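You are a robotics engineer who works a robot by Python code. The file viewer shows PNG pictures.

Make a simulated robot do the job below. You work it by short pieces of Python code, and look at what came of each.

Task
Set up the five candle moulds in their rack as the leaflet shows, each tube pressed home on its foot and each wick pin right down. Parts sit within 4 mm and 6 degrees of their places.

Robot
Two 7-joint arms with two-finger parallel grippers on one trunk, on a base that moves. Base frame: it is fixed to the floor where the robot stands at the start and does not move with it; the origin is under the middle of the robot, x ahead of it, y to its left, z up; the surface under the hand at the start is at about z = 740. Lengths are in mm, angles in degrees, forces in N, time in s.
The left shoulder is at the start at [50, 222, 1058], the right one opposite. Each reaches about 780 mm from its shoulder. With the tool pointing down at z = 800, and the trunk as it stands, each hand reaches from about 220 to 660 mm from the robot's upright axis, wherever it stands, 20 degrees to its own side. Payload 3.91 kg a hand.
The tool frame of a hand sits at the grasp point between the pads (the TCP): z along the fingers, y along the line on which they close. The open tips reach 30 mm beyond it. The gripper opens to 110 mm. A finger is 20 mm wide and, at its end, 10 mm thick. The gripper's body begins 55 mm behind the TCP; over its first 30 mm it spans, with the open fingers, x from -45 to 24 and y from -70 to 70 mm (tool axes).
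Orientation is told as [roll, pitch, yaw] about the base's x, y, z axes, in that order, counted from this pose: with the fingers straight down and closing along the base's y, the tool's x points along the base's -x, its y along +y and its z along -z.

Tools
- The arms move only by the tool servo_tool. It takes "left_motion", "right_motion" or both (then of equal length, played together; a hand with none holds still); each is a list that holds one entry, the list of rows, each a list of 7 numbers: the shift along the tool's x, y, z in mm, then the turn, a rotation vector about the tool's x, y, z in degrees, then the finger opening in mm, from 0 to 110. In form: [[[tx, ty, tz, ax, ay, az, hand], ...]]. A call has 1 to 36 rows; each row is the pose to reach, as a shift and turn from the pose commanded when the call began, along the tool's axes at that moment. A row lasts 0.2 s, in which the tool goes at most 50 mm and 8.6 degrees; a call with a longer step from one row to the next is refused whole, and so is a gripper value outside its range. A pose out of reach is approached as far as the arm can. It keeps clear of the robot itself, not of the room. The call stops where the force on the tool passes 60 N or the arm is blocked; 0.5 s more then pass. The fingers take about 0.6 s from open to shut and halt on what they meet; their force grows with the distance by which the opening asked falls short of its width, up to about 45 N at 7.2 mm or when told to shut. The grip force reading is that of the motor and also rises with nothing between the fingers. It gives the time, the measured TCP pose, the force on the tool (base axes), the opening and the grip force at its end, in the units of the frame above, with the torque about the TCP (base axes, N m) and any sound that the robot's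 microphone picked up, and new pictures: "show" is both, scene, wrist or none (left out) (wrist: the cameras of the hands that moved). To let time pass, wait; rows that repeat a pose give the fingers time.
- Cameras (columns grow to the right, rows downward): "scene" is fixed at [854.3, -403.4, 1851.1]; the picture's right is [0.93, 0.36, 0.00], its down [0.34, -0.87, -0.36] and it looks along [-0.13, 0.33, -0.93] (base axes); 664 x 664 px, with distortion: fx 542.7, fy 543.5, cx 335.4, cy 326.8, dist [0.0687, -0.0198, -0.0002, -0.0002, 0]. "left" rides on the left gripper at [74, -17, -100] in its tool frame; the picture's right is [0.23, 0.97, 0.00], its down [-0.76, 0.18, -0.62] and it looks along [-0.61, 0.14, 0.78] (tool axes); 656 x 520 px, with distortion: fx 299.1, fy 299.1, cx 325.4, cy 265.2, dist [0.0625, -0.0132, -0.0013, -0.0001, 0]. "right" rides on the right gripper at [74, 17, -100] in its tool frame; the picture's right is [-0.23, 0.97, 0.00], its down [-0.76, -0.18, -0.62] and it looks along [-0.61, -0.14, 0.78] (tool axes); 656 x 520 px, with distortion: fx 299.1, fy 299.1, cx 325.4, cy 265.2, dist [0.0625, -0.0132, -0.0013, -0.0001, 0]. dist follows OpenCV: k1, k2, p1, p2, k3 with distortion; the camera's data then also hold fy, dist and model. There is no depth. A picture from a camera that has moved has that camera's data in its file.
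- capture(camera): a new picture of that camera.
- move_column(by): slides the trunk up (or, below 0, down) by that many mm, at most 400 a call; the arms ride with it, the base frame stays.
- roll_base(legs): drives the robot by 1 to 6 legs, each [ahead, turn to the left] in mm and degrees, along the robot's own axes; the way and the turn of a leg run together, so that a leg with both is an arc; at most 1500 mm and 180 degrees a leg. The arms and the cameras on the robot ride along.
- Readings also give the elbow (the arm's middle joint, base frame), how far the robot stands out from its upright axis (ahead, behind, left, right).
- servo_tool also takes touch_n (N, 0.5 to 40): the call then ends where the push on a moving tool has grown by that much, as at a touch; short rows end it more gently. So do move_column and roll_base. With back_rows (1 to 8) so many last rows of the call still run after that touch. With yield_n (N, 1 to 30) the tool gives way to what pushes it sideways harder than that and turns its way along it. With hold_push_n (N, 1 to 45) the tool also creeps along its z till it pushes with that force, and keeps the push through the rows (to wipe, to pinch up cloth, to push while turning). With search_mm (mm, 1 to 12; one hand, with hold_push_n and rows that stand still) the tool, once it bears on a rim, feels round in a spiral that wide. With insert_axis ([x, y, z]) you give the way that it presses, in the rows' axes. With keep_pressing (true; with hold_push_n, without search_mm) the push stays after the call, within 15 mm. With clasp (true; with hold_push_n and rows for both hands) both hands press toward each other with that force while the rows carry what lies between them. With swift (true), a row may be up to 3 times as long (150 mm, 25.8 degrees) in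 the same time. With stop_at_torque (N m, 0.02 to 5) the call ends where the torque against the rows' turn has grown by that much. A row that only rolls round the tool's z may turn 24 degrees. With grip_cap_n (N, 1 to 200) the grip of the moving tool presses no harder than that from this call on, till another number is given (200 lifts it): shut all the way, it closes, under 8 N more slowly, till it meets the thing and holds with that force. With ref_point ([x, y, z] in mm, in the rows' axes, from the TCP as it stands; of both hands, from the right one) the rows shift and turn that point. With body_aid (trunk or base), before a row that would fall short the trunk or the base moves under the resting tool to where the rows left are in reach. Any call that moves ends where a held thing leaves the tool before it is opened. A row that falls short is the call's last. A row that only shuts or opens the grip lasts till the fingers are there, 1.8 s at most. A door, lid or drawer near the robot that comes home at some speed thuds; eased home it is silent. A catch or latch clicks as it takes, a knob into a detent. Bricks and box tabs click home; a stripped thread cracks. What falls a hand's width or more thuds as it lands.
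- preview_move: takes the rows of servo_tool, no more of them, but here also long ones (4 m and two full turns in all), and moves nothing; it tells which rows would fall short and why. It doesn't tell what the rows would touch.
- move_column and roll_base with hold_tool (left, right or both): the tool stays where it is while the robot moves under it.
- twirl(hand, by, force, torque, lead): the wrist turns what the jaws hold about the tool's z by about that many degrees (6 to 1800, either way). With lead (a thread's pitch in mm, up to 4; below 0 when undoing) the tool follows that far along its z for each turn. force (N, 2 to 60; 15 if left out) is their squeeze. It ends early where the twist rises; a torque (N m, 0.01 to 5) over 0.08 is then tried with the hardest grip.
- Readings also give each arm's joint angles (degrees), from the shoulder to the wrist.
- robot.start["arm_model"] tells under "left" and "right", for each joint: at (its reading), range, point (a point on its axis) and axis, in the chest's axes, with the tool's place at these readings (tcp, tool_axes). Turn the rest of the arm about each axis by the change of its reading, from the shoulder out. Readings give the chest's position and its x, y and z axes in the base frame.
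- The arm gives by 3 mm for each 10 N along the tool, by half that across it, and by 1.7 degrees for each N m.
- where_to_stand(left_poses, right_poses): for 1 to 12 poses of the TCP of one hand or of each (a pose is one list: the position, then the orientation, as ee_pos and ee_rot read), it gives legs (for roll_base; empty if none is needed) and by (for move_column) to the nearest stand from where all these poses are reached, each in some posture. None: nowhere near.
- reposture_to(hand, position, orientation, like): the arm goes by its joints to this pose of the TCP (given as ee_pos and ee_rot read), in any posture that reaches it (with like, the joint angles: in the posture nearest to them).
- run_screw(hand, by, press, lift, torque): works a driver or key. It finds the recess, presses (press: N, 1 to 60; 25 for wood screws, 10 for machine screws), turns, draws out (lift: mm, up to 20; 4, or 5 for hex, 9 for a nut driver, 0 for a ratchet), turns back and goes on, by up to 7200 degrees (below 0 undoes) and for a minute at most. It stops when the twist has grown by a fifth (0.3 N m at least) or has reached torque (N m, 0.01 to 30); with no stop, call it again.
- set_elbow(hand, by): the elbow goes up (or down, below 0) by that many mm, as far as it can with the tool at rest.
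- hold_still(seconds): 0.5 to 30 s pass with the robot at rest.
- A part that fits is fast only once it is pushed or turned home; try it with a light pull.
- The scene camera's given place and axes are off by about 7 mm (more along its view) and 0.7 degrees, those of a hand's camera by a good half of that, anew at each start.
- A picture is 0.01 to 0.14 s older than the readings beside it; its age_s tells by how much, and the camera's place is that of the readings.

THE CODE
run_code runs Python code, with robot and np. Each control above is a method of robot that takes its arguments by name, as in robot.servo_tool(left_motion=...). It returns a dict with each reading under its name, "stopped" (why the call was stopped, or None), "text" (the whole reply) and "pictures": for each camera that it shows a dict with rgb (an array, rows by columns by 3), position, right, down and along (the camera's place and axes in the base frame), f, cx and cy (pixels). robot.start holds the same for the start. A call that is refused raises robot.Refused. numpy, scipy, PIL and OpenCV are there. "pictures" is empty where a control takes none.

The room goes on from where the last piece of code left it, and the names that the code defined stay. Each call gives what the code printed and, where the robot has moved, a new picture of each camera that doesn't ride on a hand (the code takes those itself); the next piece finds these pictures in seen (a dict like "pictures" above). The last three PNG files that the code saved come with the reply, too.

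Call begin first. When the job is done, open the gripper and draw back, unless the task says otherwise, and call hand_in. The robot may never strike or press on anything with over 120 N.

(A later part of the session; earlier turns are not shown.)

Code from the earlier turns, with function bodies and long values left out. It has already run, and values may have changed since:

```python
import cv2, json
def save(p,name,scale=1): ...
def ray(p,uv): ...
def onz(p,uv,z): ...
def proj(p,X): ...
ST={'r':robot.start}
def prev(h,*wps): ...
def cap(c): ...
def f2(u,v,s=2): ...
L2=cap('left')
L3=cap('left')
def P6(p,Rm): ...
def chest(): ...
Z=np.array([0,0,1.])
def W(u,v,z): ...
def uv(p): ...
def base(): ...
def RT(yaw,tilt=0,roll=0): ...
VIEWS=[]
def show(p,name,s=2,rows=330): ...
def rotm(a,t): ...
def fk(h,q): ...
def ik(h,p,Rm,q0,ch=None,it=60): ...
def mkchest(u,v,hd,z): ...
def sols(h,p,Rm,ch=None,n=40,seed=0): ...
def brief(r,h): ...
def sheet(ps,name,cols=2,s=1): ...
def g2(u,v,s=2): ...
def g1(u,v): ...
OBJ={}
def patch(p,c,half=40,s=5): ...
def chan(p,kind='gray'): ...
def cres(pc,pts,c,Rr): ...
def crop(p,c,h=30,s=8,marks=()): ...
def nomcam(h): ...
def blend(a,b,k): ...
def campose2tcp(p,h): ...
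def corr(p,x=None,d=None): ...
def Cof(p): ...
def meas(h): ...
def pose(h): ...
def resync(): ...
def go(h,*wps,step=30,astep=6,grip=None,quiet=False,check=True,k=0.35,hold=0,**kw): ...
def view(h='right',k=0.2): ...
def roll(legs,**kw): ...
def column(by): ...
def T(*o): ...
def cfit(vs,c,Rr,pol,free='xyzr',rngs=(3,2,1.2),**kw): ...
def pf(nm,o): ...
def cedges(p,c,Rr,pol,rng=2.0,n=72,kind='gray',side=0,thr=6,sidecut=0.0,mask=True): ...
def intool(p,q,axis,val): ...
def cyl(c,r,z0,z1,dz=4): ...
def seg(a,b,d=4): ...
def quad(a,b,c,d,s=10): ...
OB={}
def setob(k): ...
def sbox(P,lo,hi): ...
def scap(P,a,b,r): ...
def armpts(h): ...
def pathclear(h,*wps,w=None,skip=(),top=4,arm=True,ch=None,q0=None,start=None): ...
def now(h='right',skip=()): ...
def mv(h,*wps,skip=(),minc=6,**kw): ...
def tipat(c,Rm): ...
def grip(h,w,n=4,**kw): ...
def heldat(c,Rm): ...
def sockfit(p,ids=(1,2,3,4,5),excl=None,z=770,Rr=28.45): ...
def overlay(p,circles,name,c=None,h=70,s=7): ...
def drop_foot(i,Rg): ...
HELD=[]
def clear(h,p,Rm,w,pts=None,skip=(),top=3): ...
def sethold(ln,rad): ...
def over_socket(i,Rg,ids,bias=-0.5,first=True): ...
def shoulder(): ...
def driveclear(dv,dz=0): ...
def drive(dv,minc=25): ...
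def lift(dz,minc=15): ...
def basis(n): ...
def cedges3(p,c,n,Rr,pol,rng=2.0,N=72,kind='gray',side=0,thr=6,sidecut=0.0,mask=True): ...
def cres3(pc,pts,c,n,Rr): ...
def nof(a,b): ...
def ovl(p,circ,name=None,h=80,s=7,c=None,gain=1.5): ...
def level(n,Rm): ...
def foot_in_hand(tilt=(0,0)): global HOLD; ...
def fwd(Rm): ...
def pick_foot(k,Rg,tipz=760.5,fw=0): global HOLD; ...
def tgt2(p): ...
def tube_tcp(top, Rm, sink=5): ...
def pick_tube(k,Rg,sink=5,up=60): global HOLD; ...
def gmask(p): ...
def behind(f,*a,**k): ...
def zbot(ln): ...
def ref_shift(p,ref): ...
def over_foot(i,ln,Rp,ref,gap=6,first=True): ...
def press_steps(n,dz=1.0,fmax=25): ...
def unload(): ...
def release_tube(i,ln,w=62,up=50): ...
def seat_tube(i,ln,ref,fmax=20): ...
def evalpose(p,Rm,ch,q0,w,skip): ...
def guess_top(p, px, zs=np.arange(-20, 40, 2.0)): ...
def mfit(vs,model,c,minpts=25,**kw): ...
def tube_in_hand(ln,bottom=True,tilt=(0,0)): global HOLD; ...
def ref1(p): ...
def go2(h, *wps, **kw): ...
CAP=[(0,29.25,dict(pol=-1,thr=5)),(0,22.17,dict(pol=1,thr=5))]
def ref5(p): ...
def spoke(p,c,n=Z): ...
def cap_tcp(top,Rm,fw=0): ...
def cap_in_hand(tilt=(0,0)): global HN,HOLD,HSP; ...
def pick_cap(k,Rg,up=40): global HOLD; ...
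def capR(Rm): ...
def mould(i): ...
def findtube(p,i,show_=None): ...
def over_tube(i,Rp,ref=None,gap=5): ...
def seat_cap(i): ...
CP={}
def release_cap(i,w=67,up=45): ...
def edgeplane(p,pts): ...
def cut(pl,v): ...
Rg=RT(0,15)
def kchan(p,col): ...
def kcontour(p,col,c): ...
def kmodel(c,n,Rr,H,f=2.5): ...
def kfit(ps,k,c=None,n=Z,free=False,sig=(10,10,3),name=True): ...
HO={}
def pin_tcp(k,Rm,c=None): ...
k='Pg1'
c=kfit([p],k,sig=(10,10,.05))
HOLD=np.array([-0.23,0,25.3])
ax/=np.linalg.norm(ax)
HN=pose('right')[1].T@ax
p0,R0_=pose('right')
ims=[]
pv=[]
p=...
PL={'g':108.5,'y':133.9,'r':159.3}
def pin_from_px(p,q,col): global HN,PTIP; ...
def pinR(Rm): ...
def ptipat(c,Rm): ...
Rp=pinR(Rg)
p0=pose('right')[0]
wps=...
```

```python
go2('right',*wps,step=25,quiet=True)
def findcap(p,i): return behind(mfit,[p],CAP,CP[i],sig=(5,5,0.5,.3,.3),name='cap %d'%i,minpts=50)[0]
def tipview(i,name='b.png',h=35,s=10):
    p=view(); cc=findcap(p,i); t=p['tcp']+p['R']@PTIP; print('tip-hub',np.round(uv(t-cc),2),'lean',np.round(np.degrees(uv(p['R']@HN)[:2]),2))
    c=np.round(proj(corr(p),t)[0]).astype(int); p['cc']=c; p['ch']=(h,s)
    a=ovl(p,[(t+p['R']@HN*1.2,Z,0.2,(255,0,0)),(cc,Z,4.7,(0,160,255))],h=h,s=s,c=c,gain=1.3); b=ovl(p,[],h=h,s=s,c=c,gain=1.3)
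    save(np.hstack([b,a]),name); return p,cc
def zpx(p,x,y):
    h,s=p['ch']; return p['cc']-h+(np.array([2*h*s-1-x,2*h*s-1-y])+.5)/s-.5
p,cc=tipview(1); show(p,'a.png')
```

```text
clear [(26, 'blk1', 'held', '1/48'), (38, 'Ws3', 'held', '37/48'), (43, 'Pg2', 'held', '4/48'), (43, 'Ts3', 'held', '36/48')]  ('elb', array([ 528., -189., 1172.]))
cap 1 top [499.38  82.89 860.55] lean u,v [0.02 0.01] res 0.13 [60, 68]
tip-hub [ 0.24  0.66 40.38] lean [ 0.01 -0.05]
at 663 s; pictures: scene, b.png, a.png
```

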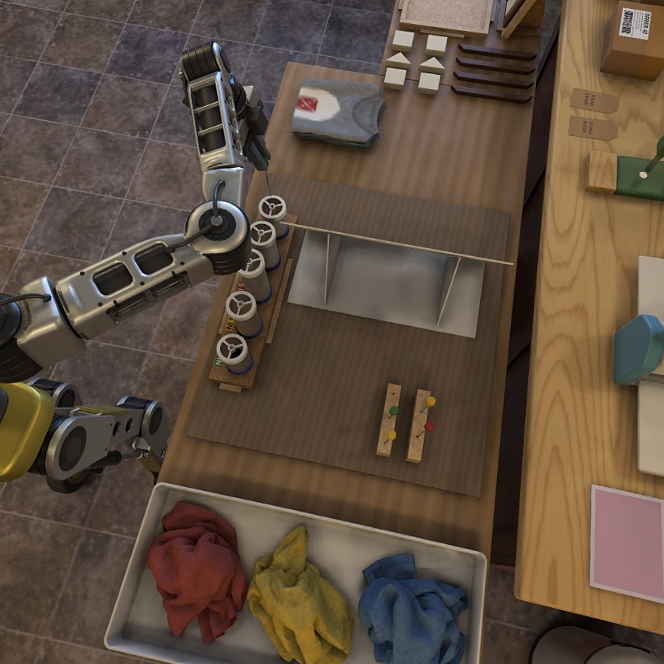

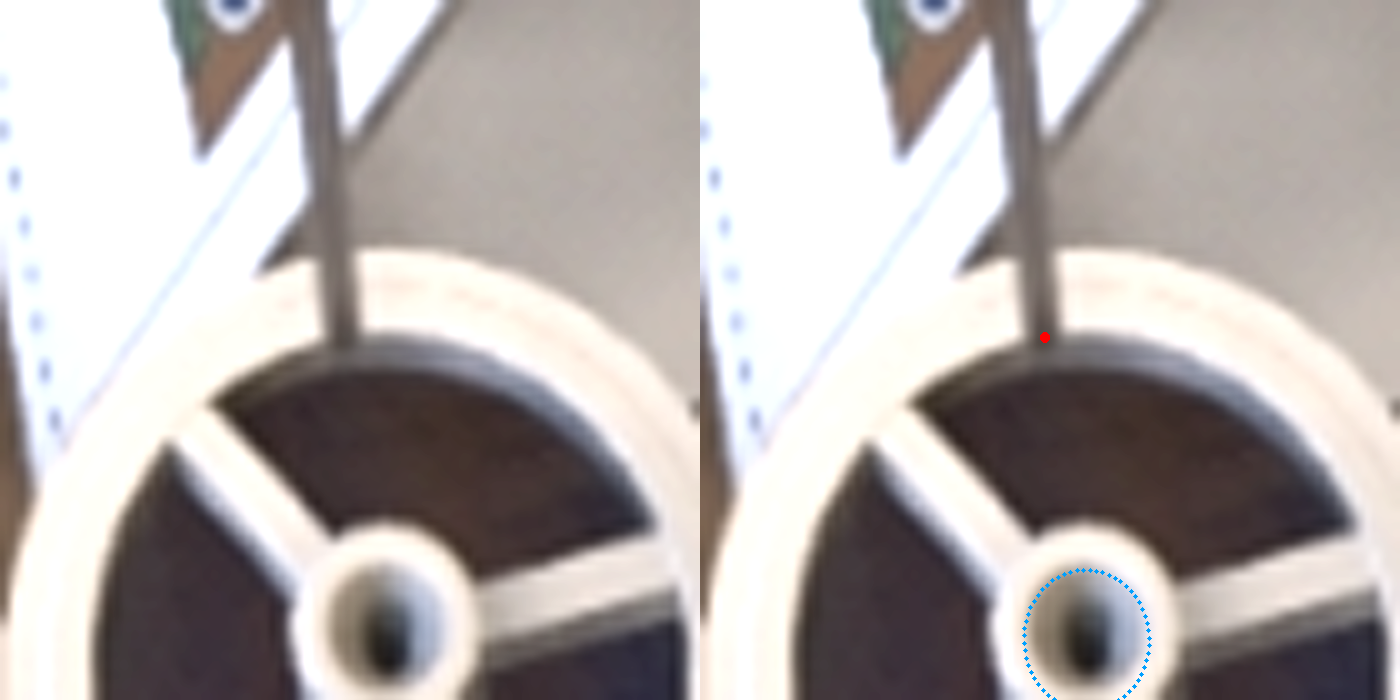

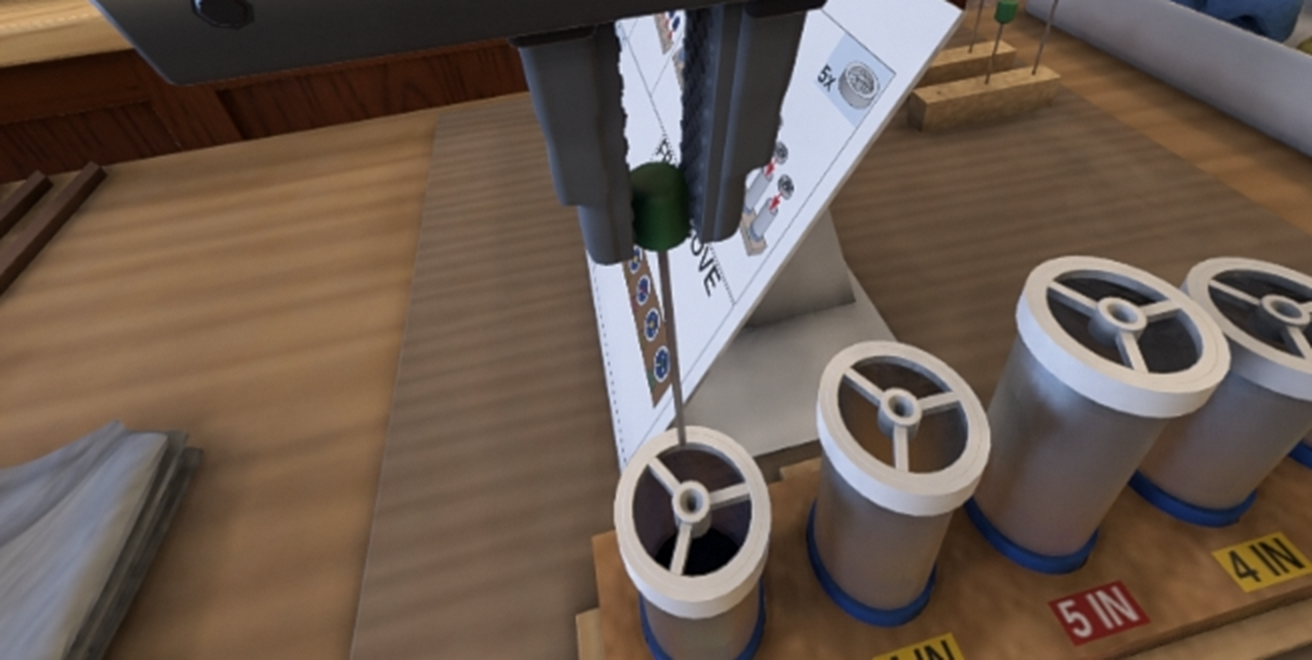

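```python
def onaxis(p,q,c):
    pc=corr(p); d=ray(pc,q)[0]; s=np.linalg.lstsq(np.c_[d,-Z],c-pc['position'],rcond=None)[0]; return round(s[1],2), round(float(np.linalg.norm(pc['position']+s[0]*d-c-s[1]*Z)),2)
print(onaxis(p,zpx(p,384,610),cc))
for i,q in ((2,(900,407)),(3,(1118,313))):
    c_=findcap(p,i); print(i,onaxis(p,g2(*q),c_))
ims=[]
for i in (1,2,3):
    c_=findcap(p,i); ims.append(ovl(p,[(c_+Z*4,Z,7,(255,0,0)),(c_+Z*4,Z,4.7,(0,160,255))],h=22,s=10,gain=1.1))
save(np.hstack(ims),'a.png')
```

```text
(np.float64(4.28), 0.06)
cap 2 top [500.39   0.85 885.69] lean u,v [0.01 0.1 ] res 0.14 [57, 69]
2 (np.float64(1.17), 0.1)
cap 3 top [500.78 -80.45 911.38] lean u,v [0.09 0.  ] res 0.16 [56, 69]
3 (np.float64(1.17), 0.79)
cap 1 top [499.38  82.89 860.55] lean u,v [0.02 0.01] res 0.13 [60, 68]
cap 2 top [500.39   0.85 885.69] lean u,v [0.01 0.1 ] res 0.14 [57, 69]
cap 3 top [500.78 -80.45 911.38] lean u,v [0.09 0.  ] res 0.16 [56, 69]
at 663 s; pictures: a.png
```

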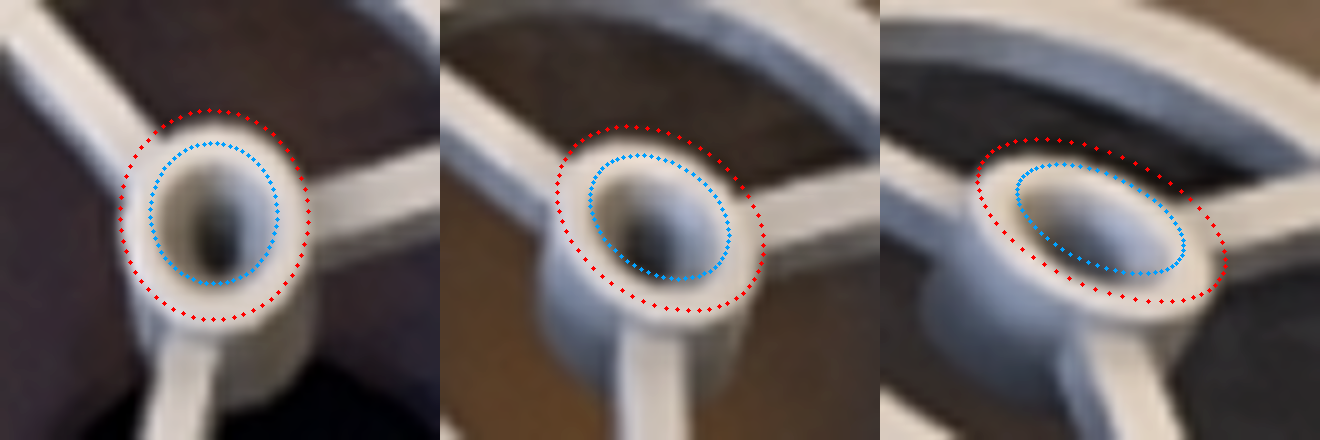

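```python
HUB=2.0
def tipview(i,name='b.png',h=25,s=14,save_=True):
    p=view(); cc=findcap(p,i)+Z*HUB; t=p['tcp']+p['R']@PTIP; print('tip-hub',np.round(uv(t-cc),2),'lean',np.round(np.degrees(uv(p['R']@HN)[:2]),2))
    c=np.round(proj(corr(p),cc+Z*4)[0]).astype(int); p['cc']=c; p['ch']=(h,s)
    a=ovl(p,[(t+p['R']@HN*1.2,Z,0.2,(255,0,0)),(cc,Z,4.7,(0,160,255))],h=h,s=s,c=c,gain=1.2); b=ovl(p,[],h=h,s=s,c=c,gain=1.2)
    if save_: save(np.hstack([b,a]),name)
    return p,cc
def centre_tip(i,gap,n=3,tol=0.6):
    p,cc=tipview(i)
    for it in range(n):
        e=cc+Z*gap-(p['tcp']+p['R']@PTIP)
        if np.linalg.norm(e[:2])<tol and abs(e[2])<1.5: break
        if abs(e[2])<1.5: e[2]=0; e*=0.75
        Rp=pinR(p['R']); go('right',(ptipat(p['tcp']+p['R']@PTIP+e,Rp),Rp),step=6,touch_n=3,quiet=True)
        p,cc=tipview(i)
    return p,cc
p,cc=centre_tip(1,6); show(p,'a.png')
```

```text
cap 1 top [499.35  82.78 860.6 ] lean u,v [0.02 0.01] res 0.14 [60, 66]
tip-hub [ 0.22  0.66 38.43] lean [ 0.01 -0.06]
cap 1 top [499.13  83.36 860.58] lean u,v [-0.    0.01] res 0.15 [54, 66]
tip-hub [ 0.22 -0.63  5.71] lean [ 0.03 -0.08]
cap 1 top [499.54  82.71 860.57] lean u,v [0.01 0.02] res 0.15 [56, 67]
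tip-hub [-0.37  0.82  5.59] lean [ 0.05 -0.07]
cap 1 top [498.96  83.77 860.43] lean u,v [ 0.05 -0.02] res 0.15 [54, 66]
tip-hub [ 0.93 -0.72  5.46] lean [-0.01  0.07]
at 666 s; pictures: scene, b.png, a.png
```

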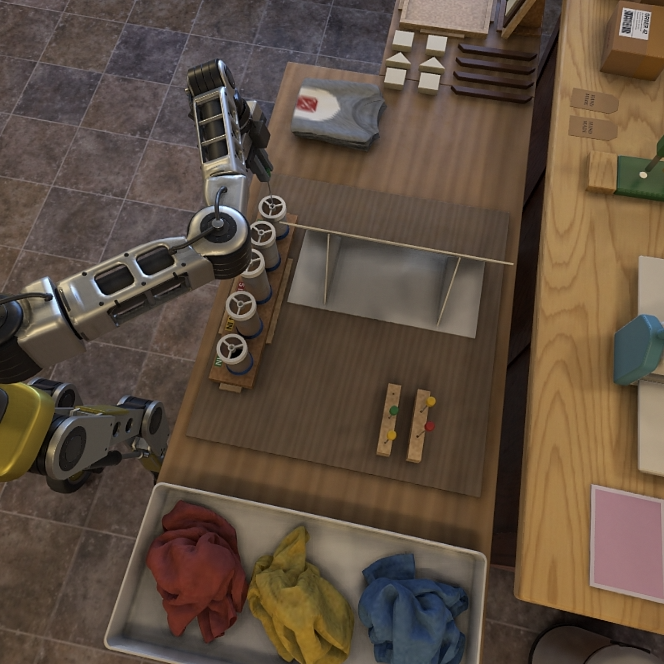

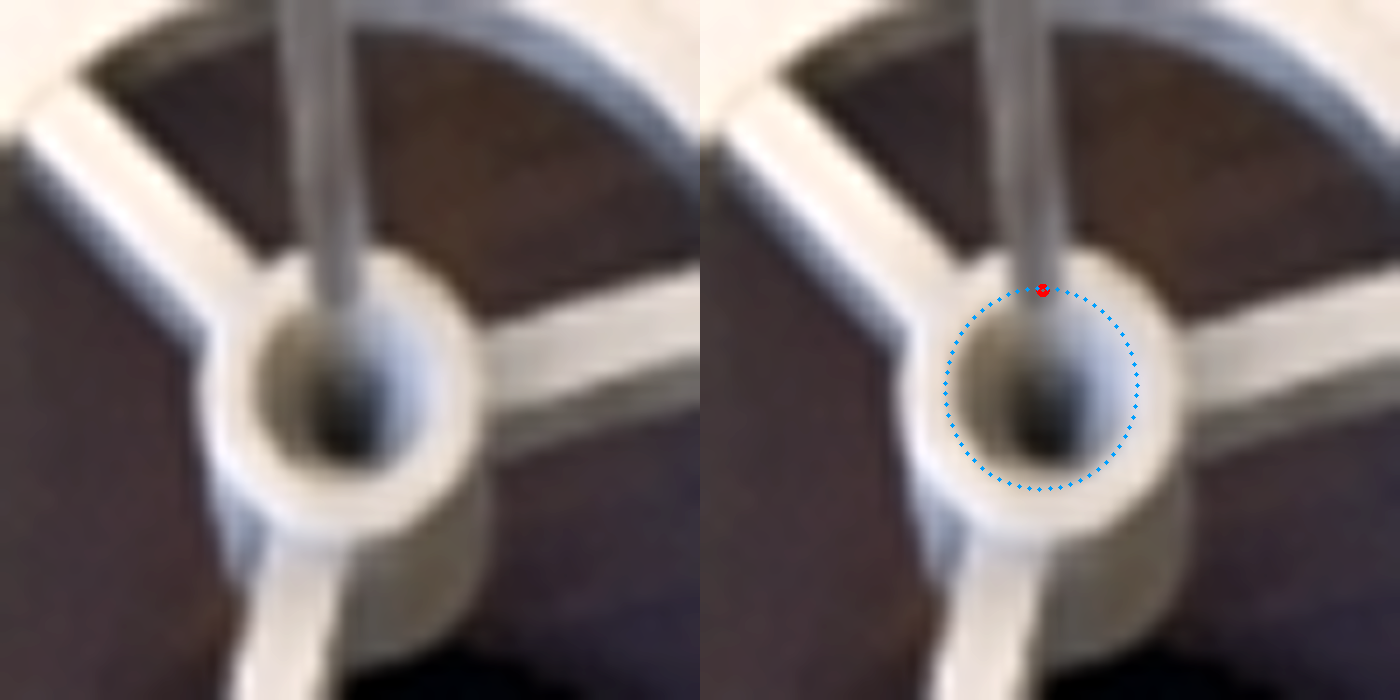

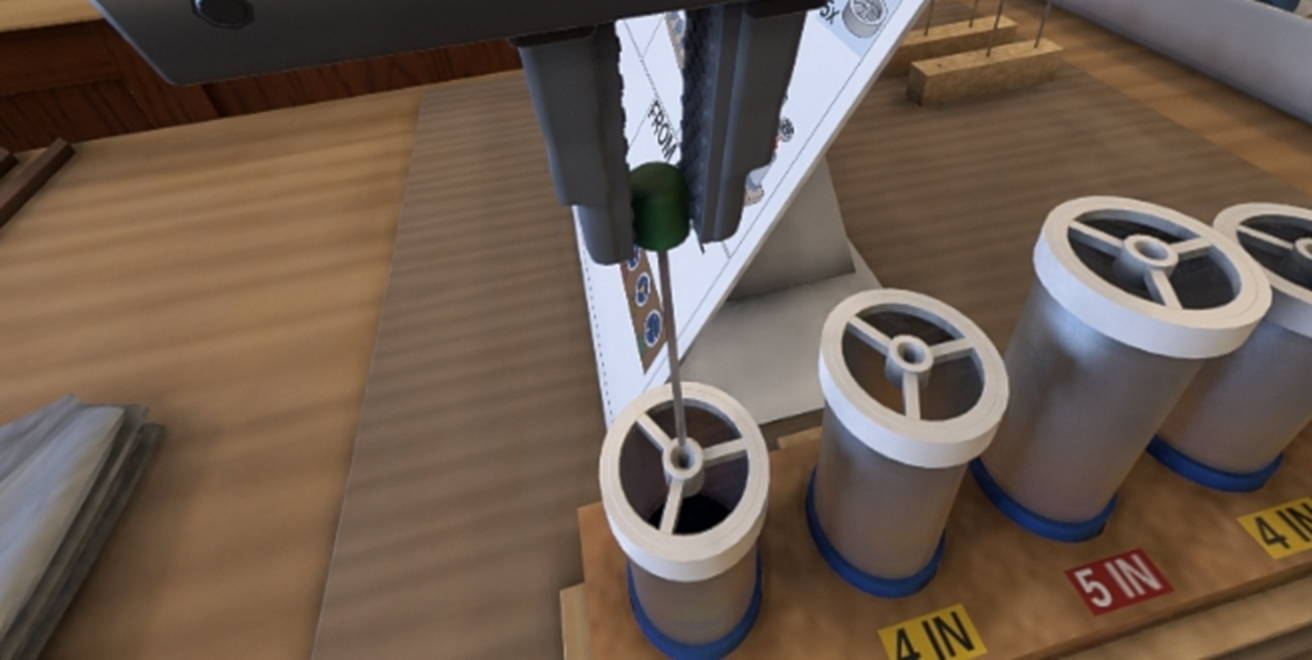

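```python
hub=W(499.3,83.1,862.5); Rp=pinR(pose('right')[1])
r=go('right',(ptipat(hub-Z*20,Rp),Rp),step=2,touch_n=3)
p,cc=tipview(1); show(p,'a.png')
```

```text
right t 669.0 uvz [491.25  83.75 976.2 ] rot [0.2, -16.9, 9.4] F [-1.6  0.3  0.4] T [0.0, 0.04, 0.0] w 14.6 gf 23.0 elb [ 529. -193. 1167.] q [  77.   49.  -80.   72. -114.   95.  -67.] stop: None
cap 1 top [500.38  83.81 860.46] lean u,v [ 0.04 -0.02] res 0.17 [54, 67]
tip-hub [ -1.13  -0.21 -19.51] lean [0.02 0.08]
at 669 s; pictures: scene, b.png, a.png
```

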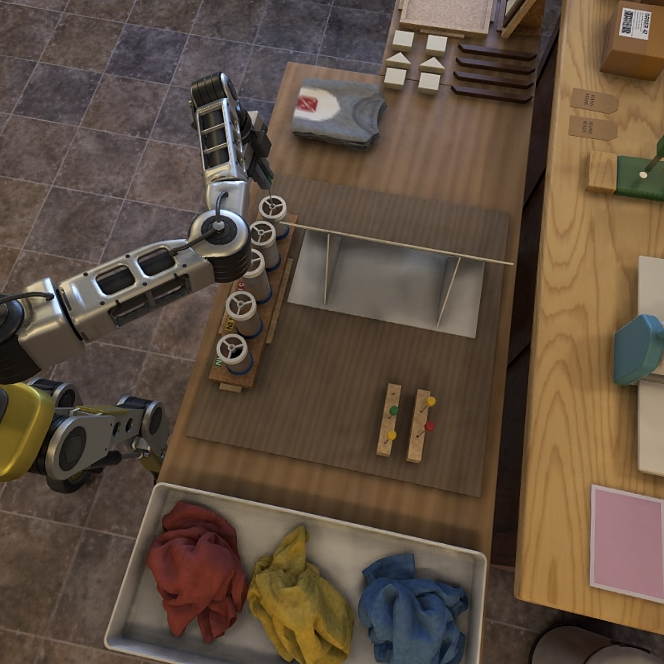

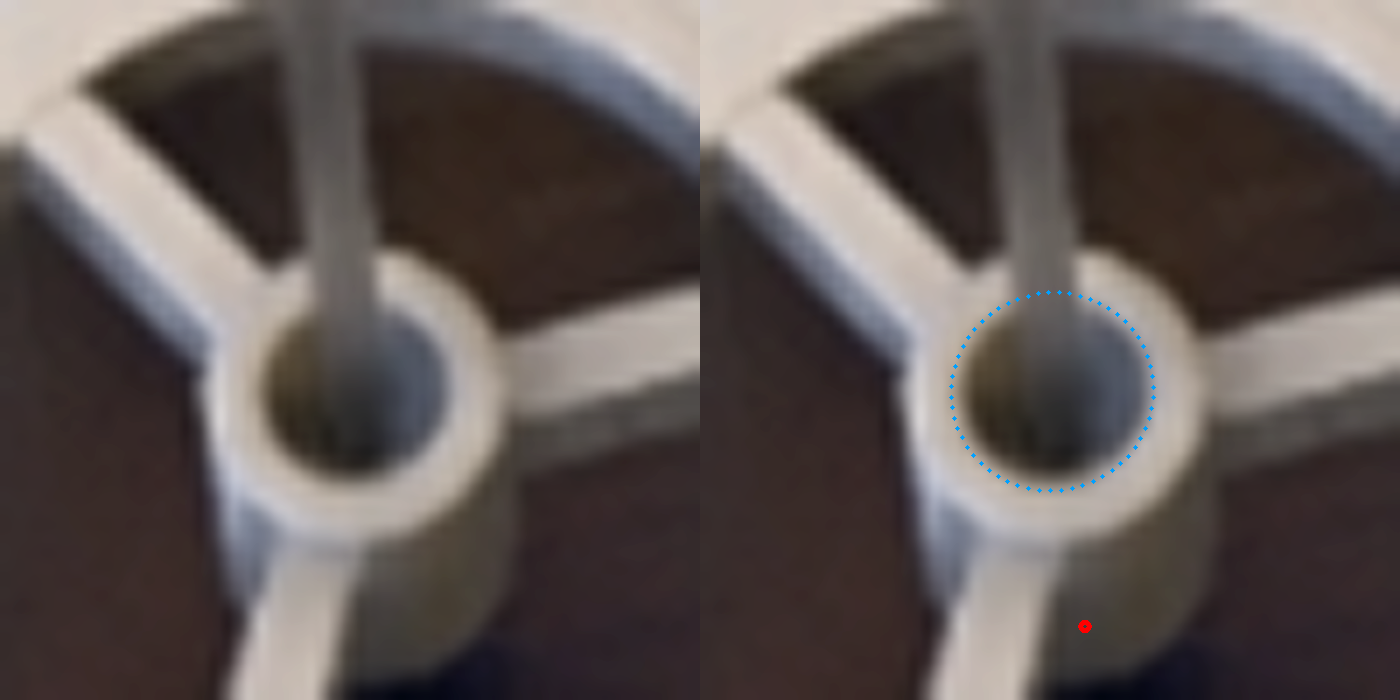

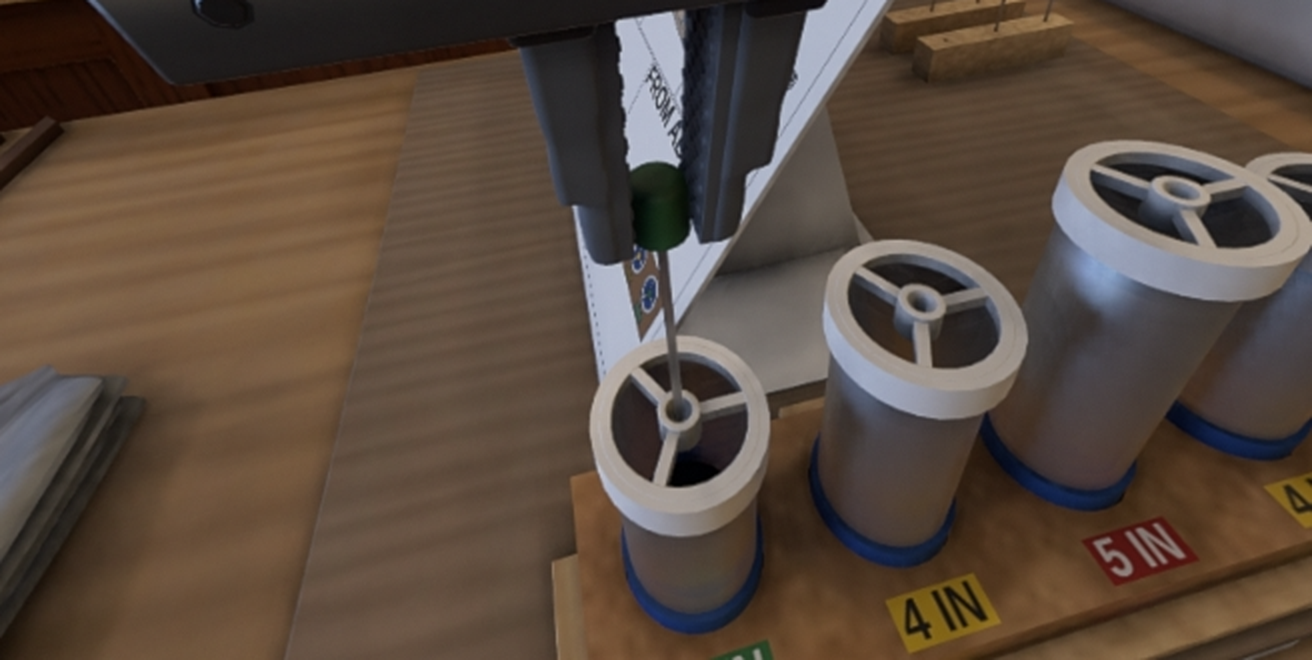

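```python
r=go('right',(ptipat(hub-Z*65+W(-0.4,0,0),Rp),Rp),step=3,touch_n=4)
p,cc=tipview(1); show(p,'a.png')
if not r['stopped']:
    r=go('right',(heldat(hub+Z*12+W(-0.4,0,0),Rp),Rp),step=2,touch_n=4); p,cc=tipview(1,save_=False); show(p,'c.png'); print('knob above hub',uv(p['tcp']+p['R']@HOLD-cc))
```

```text
right t 672.7 uvz [491.72  82.96 928.4 ] rot [0.3, -16.9, 9.4] F [-0.3 -0.   0.5] T [0.01, 0.02, -0.02] w 14.6 gf 23.9 elb [ 525. -189. 1150.] q [  73.   48.  -81.   70. -115.   89.  -67.] stop: None
cap 1 top [500.52  83.39 860.46] lean u,v [0.02 0.02] res 0.19 [42, 60]
tip-hub [ -1.38  -0.49 -65.46] lean [0.02 0.05]
right t 676.8 uvz [491.27  82.12 901.2 ] rot [0.4, -17.2, 9.3] F [0.1 0.3 0.4] T [-0.01, -0.02, 0.01] w 14.6 gf 23.2 elb [ 522. -188. 1136.] q [  70.   47.  -82.   68. -116.   85.  -66.] stop: stopped in row 16 (right hand): the force on the tool changed by as much as was asked; the commanded pose now lies on the row's line, as far along as the tool got
cap 1 top [500.59  82.48 860.41] lean u,v [0.08 0.05] res 0.23 [24, 29]
tip-hub [ -1.16  -0.06 -93.83] lean [-0.29 -0.04]
knob above hub [-1.71 -0.13 14.66]
at 677 s; pictures: scene, b.png, a.png, c.png
```

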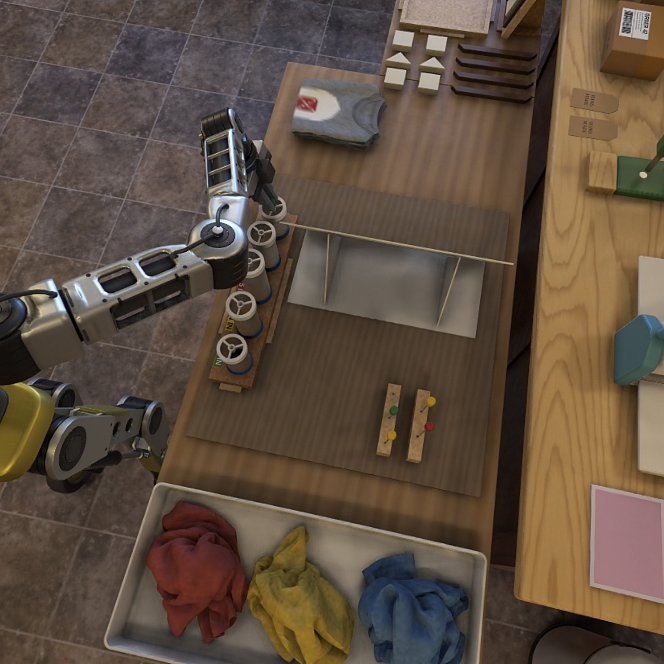

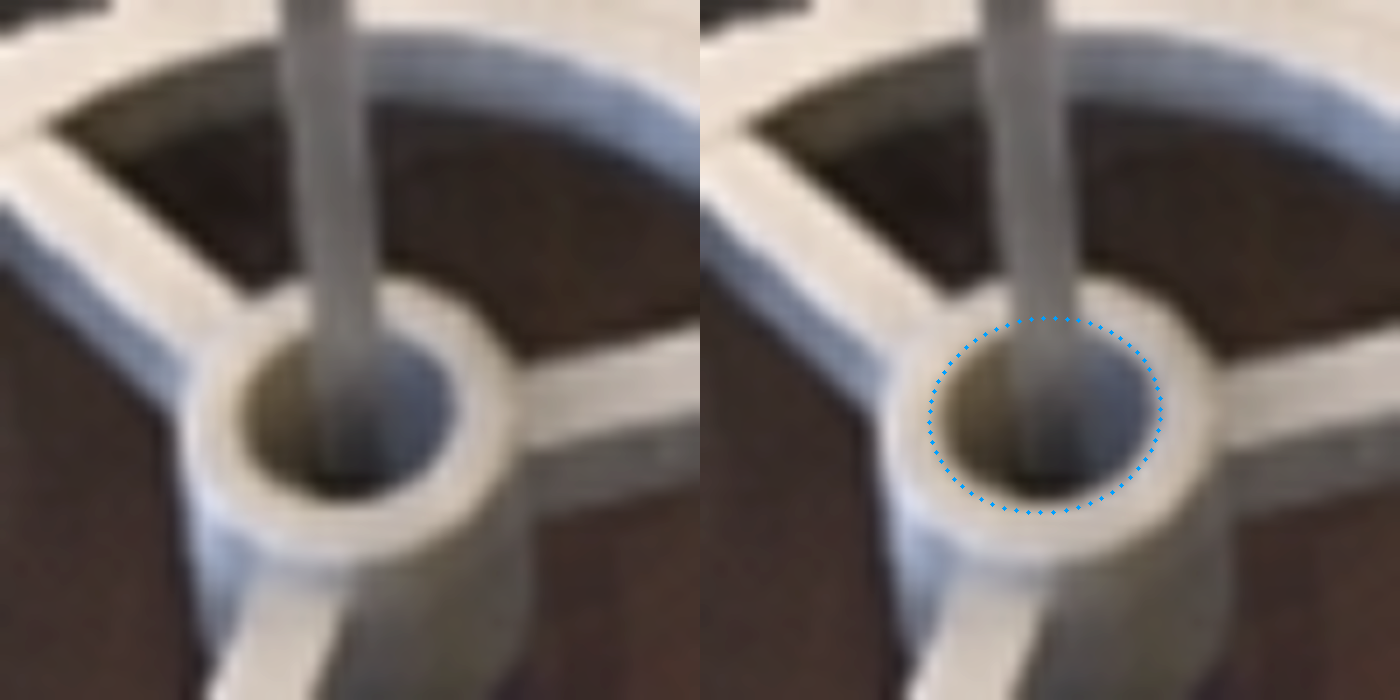

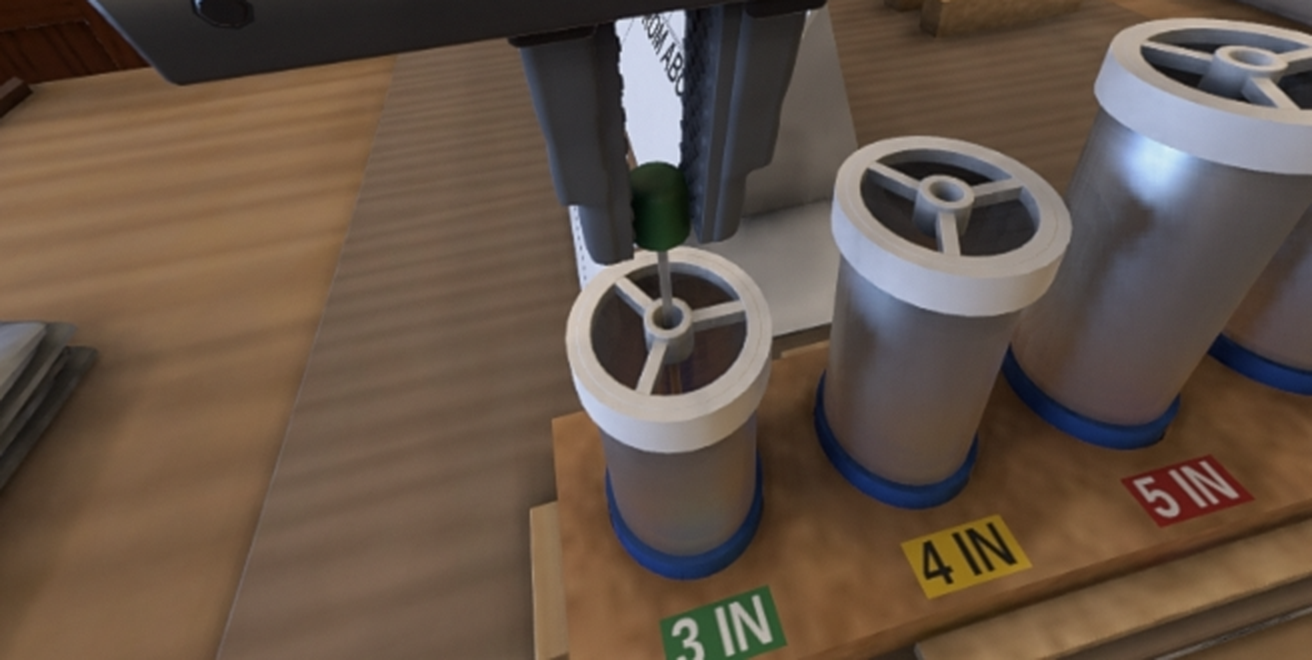

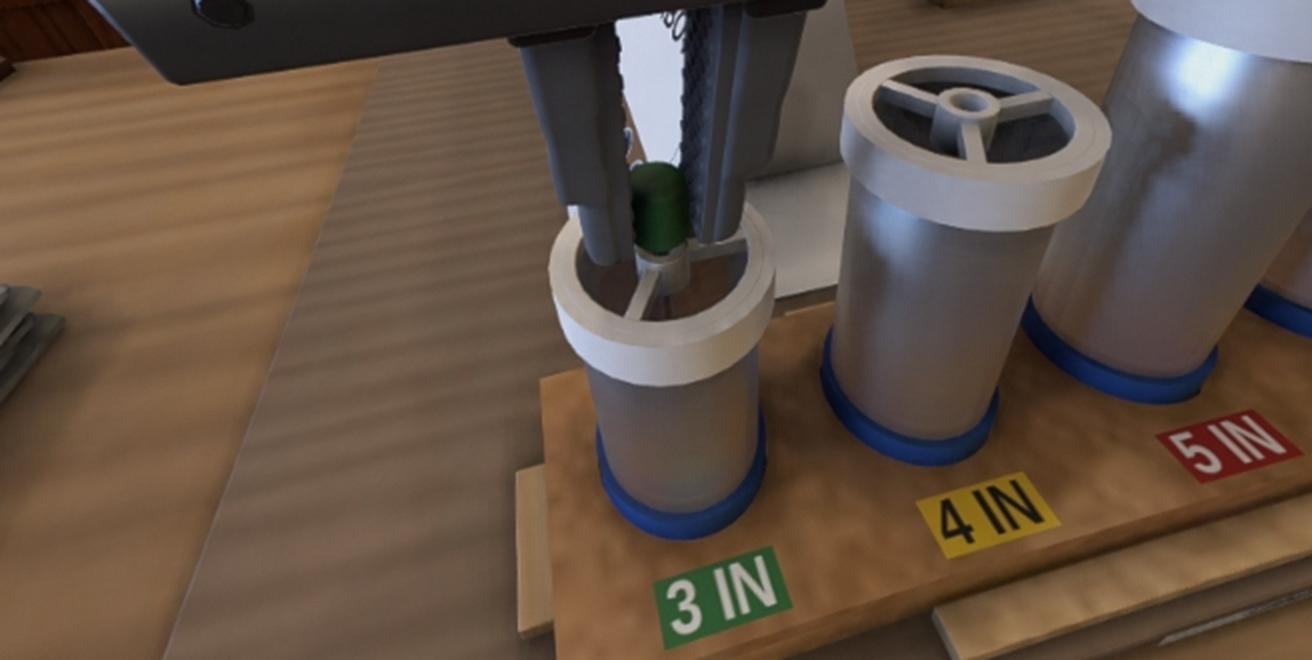

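```python
print(ST['r']['text'][-900:])
p0,R1=pose('right'); go('right',(p0+W(1.2,0,0),R1))
press_steps(9,1.0,8)
p=view(); show(p,'a.png'); save(crop(p,g2(660,250),45,8)[::-1,::-1],'b.png')
```

```text
orce: 0.1
left_joint angles: [143.2, 65.0, -115.9, 127.1, 112.0, -90.8, 58.2]
left_elbow: [-332.2, -367.2, 1320.9]
right_ee_pos: [470.7, 162.9, 901.2]
right_ee_rot: [0.4, -17.2, 9.3]
right_ft_force: [0.0, 0.3, 0.4]
right_wrist_torque: [-0.01, -0.02, 0.01]
right_width: 14.6
right_finger_force: 23.2
right_joint angles: [70.2, 46.6, -81.8, 67.9, -116.5, 85.4, -66.2]
right_elbow: [546.1, -98.8, 1136.3]
right joints allow a turn about the tool's z of: [260.0, -110.0]
trunk travel left (down, up): [-454.0, 29.0]
robot x, y, heading: [167.1, -423.1, 99.8]
stands out: [584.0, 293.0, 551.0, 487.0]
chest position: [169.5, -424.1, 1212.5]
chest axes: [[-0.1697, 0.9855, 0.0001], [-0.9855, -0.1697, 0.0], [0.0, -0.0001, 1.0]]
stops so far: 2
stopped in row 16 (right hand): the force on the tool changed by as much as was asked; the commanded pose now lies on the row's line, as far along as the tool got
right t 677.3 uvz [491.8   82.23 901.2 ] rot [0.4, -17.2, 9.4] F [-0.4  0.8  0.2] T [-0.06, 0.08, -0.03] w 14.6 gf 23.0 elb [ 522. -188. 1136.] q [  70.   47.  -82.   68. -116.   85.  -66.] stop: None
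0 z 901.5 F [-0.7 -0.1  1.9] None []
1 z 901.4 F [-0.8  1.1  3.5] None []
2 z 901.4 F [-1.5 -0.9  6.6] None []
3 z 901.4 F [-0.8 -1.   7.9] None []
4 z 901.3 F [-0.7 -0.5  9.8] None []
at 681 s; pictures: scene, a.png, b.png
```

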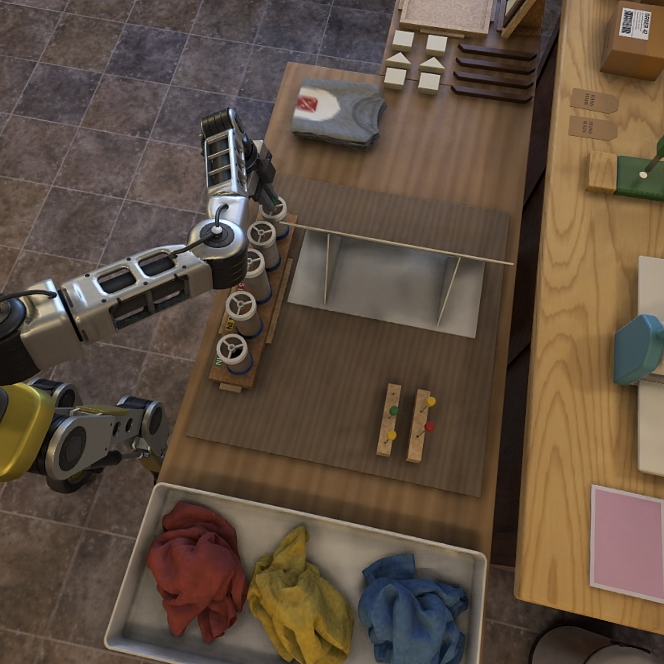

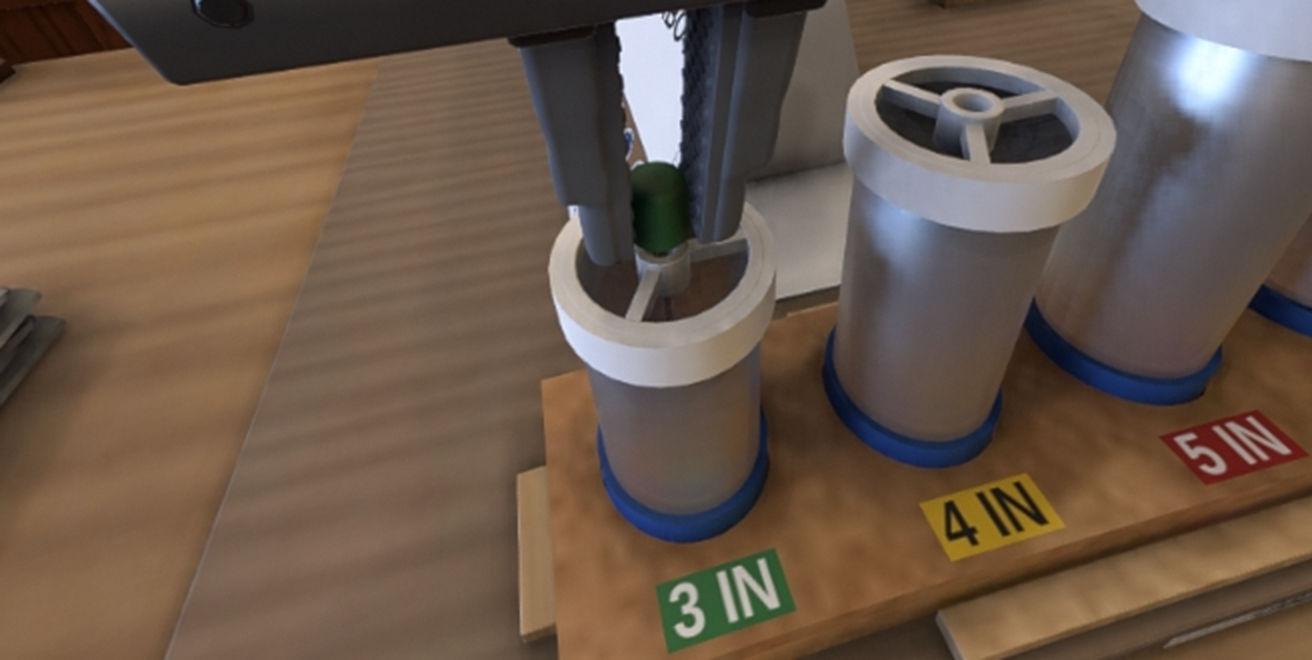

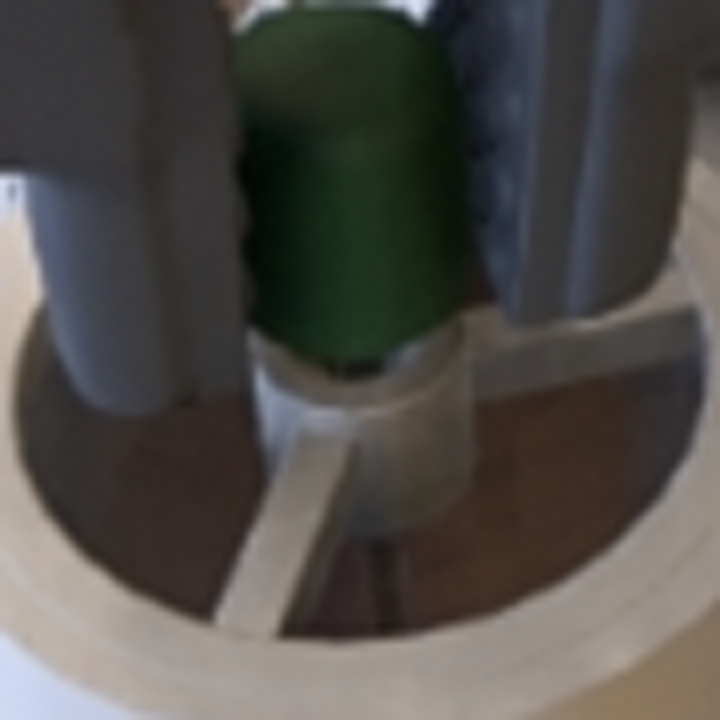

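```python
unload()
import glob
print(sorted(glob.glob('*.png')))
pics=[(n,v) for n,v in globals().items() if isinstance(v,dict) and 'rgb' in v and n in ('L','R','L1','L2','L3','L4','L5','R5','P6','S1','R0','R2')]+[('V%d'%i,VIEWS[i]) for i in range(0,14)]
th=[]
for n,v in pics:
    a=cv2.resize(np.asarray(v['rgb']).astype(np.uint8)[::-1,::-1],(328,260)); a=np.ascontiguousarray(a); cv2.putText(a,n,(5,20),0,0.7,(255,255,0),2); th.append(a)
while len(th)%5: th.append(np.zeros_like(th[0]))
save(np.vstack([np.hstack(th[i:i+5]) for i in range(0,len(th),5)]),'a.png')
```

```text
unload F [-0.7 -1.5  5.2]
unload F [-0.5  0.8  1.9]
['a.png', 'b.png', 'c.png', 'l.png', 'o.png', 'r.png', 's.png']
at 683 s; pictures: scene, a.png
```

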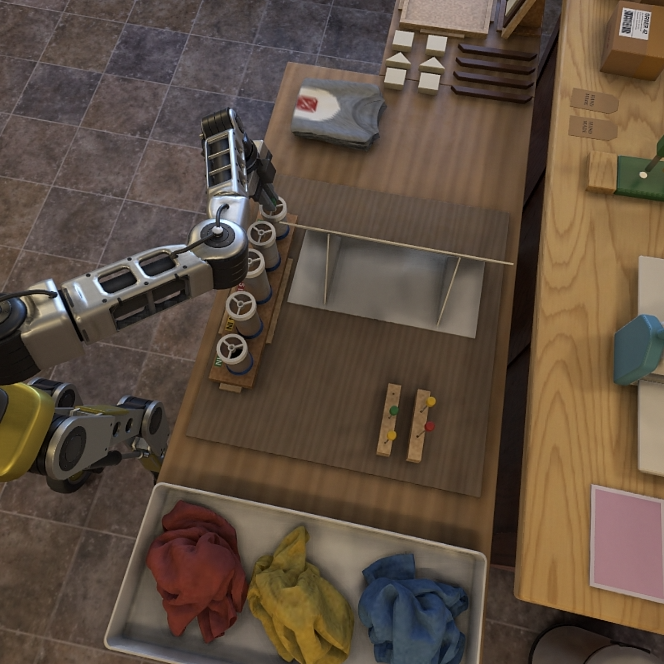

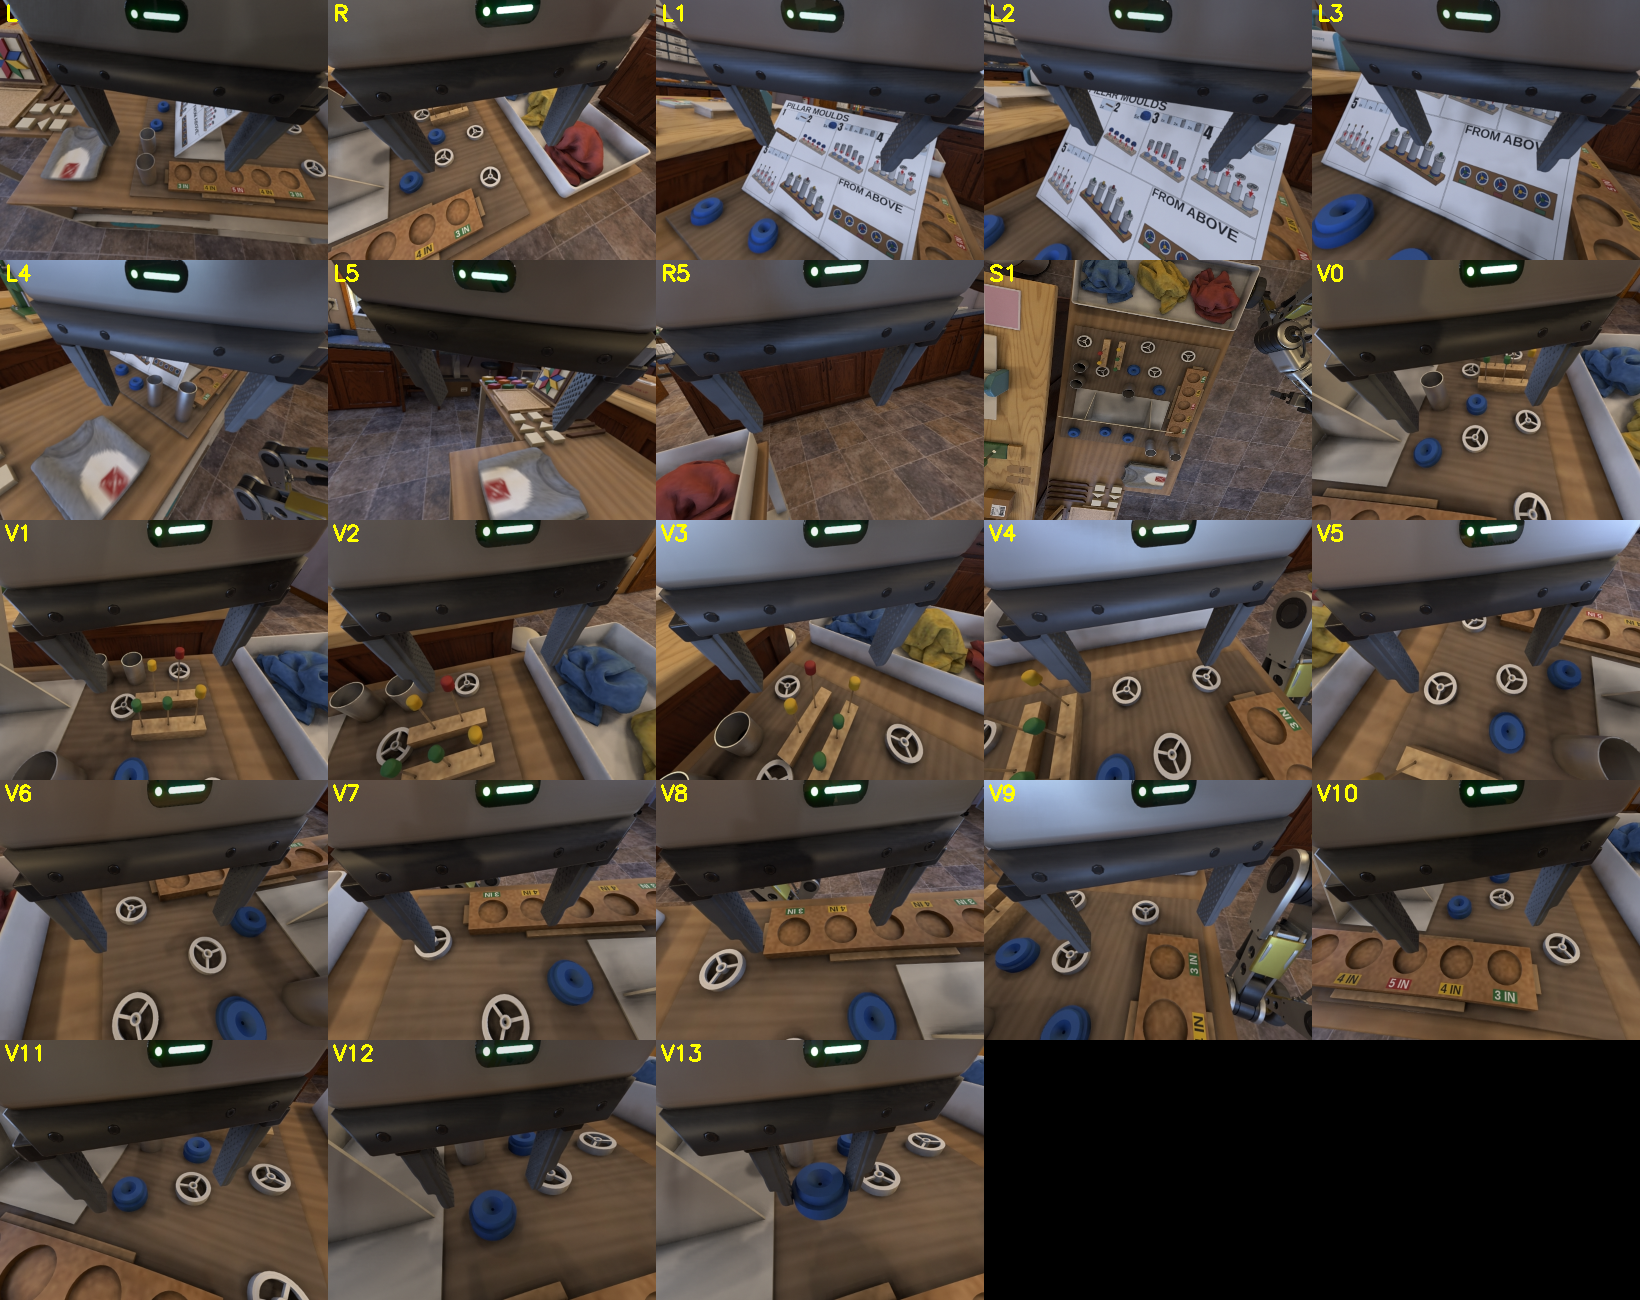

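```python
def sub(v,x0,y0,x1,y1,s,g=1.0):
    a=np.asarray(v['rgb']).astype(np.uint8)[::-1,::-1][y0:y1,x0:x1]; return np.clip(cv2.resize(a,None,fx=s,fy=s,interpolation=cv2.INTER_CUBIC)*g,0,255).astype(np.uint8)
save(sub(L2,170,330,350,490,7,1.3),'a.png')
save(sub(L3,120,230,280,370,8,1.3),'b.png')
save(np.hstack([sub(VIEWS[7],425,340,545,460,5,1.9),sub(VIEWS[12],270,290,390,410,5,2.2),sub(VIEWS[13],270,240,390,360,5,2.2)]),'c.png')
```

```text
at 683 s; pictures: a.png, b.png, c.png
```

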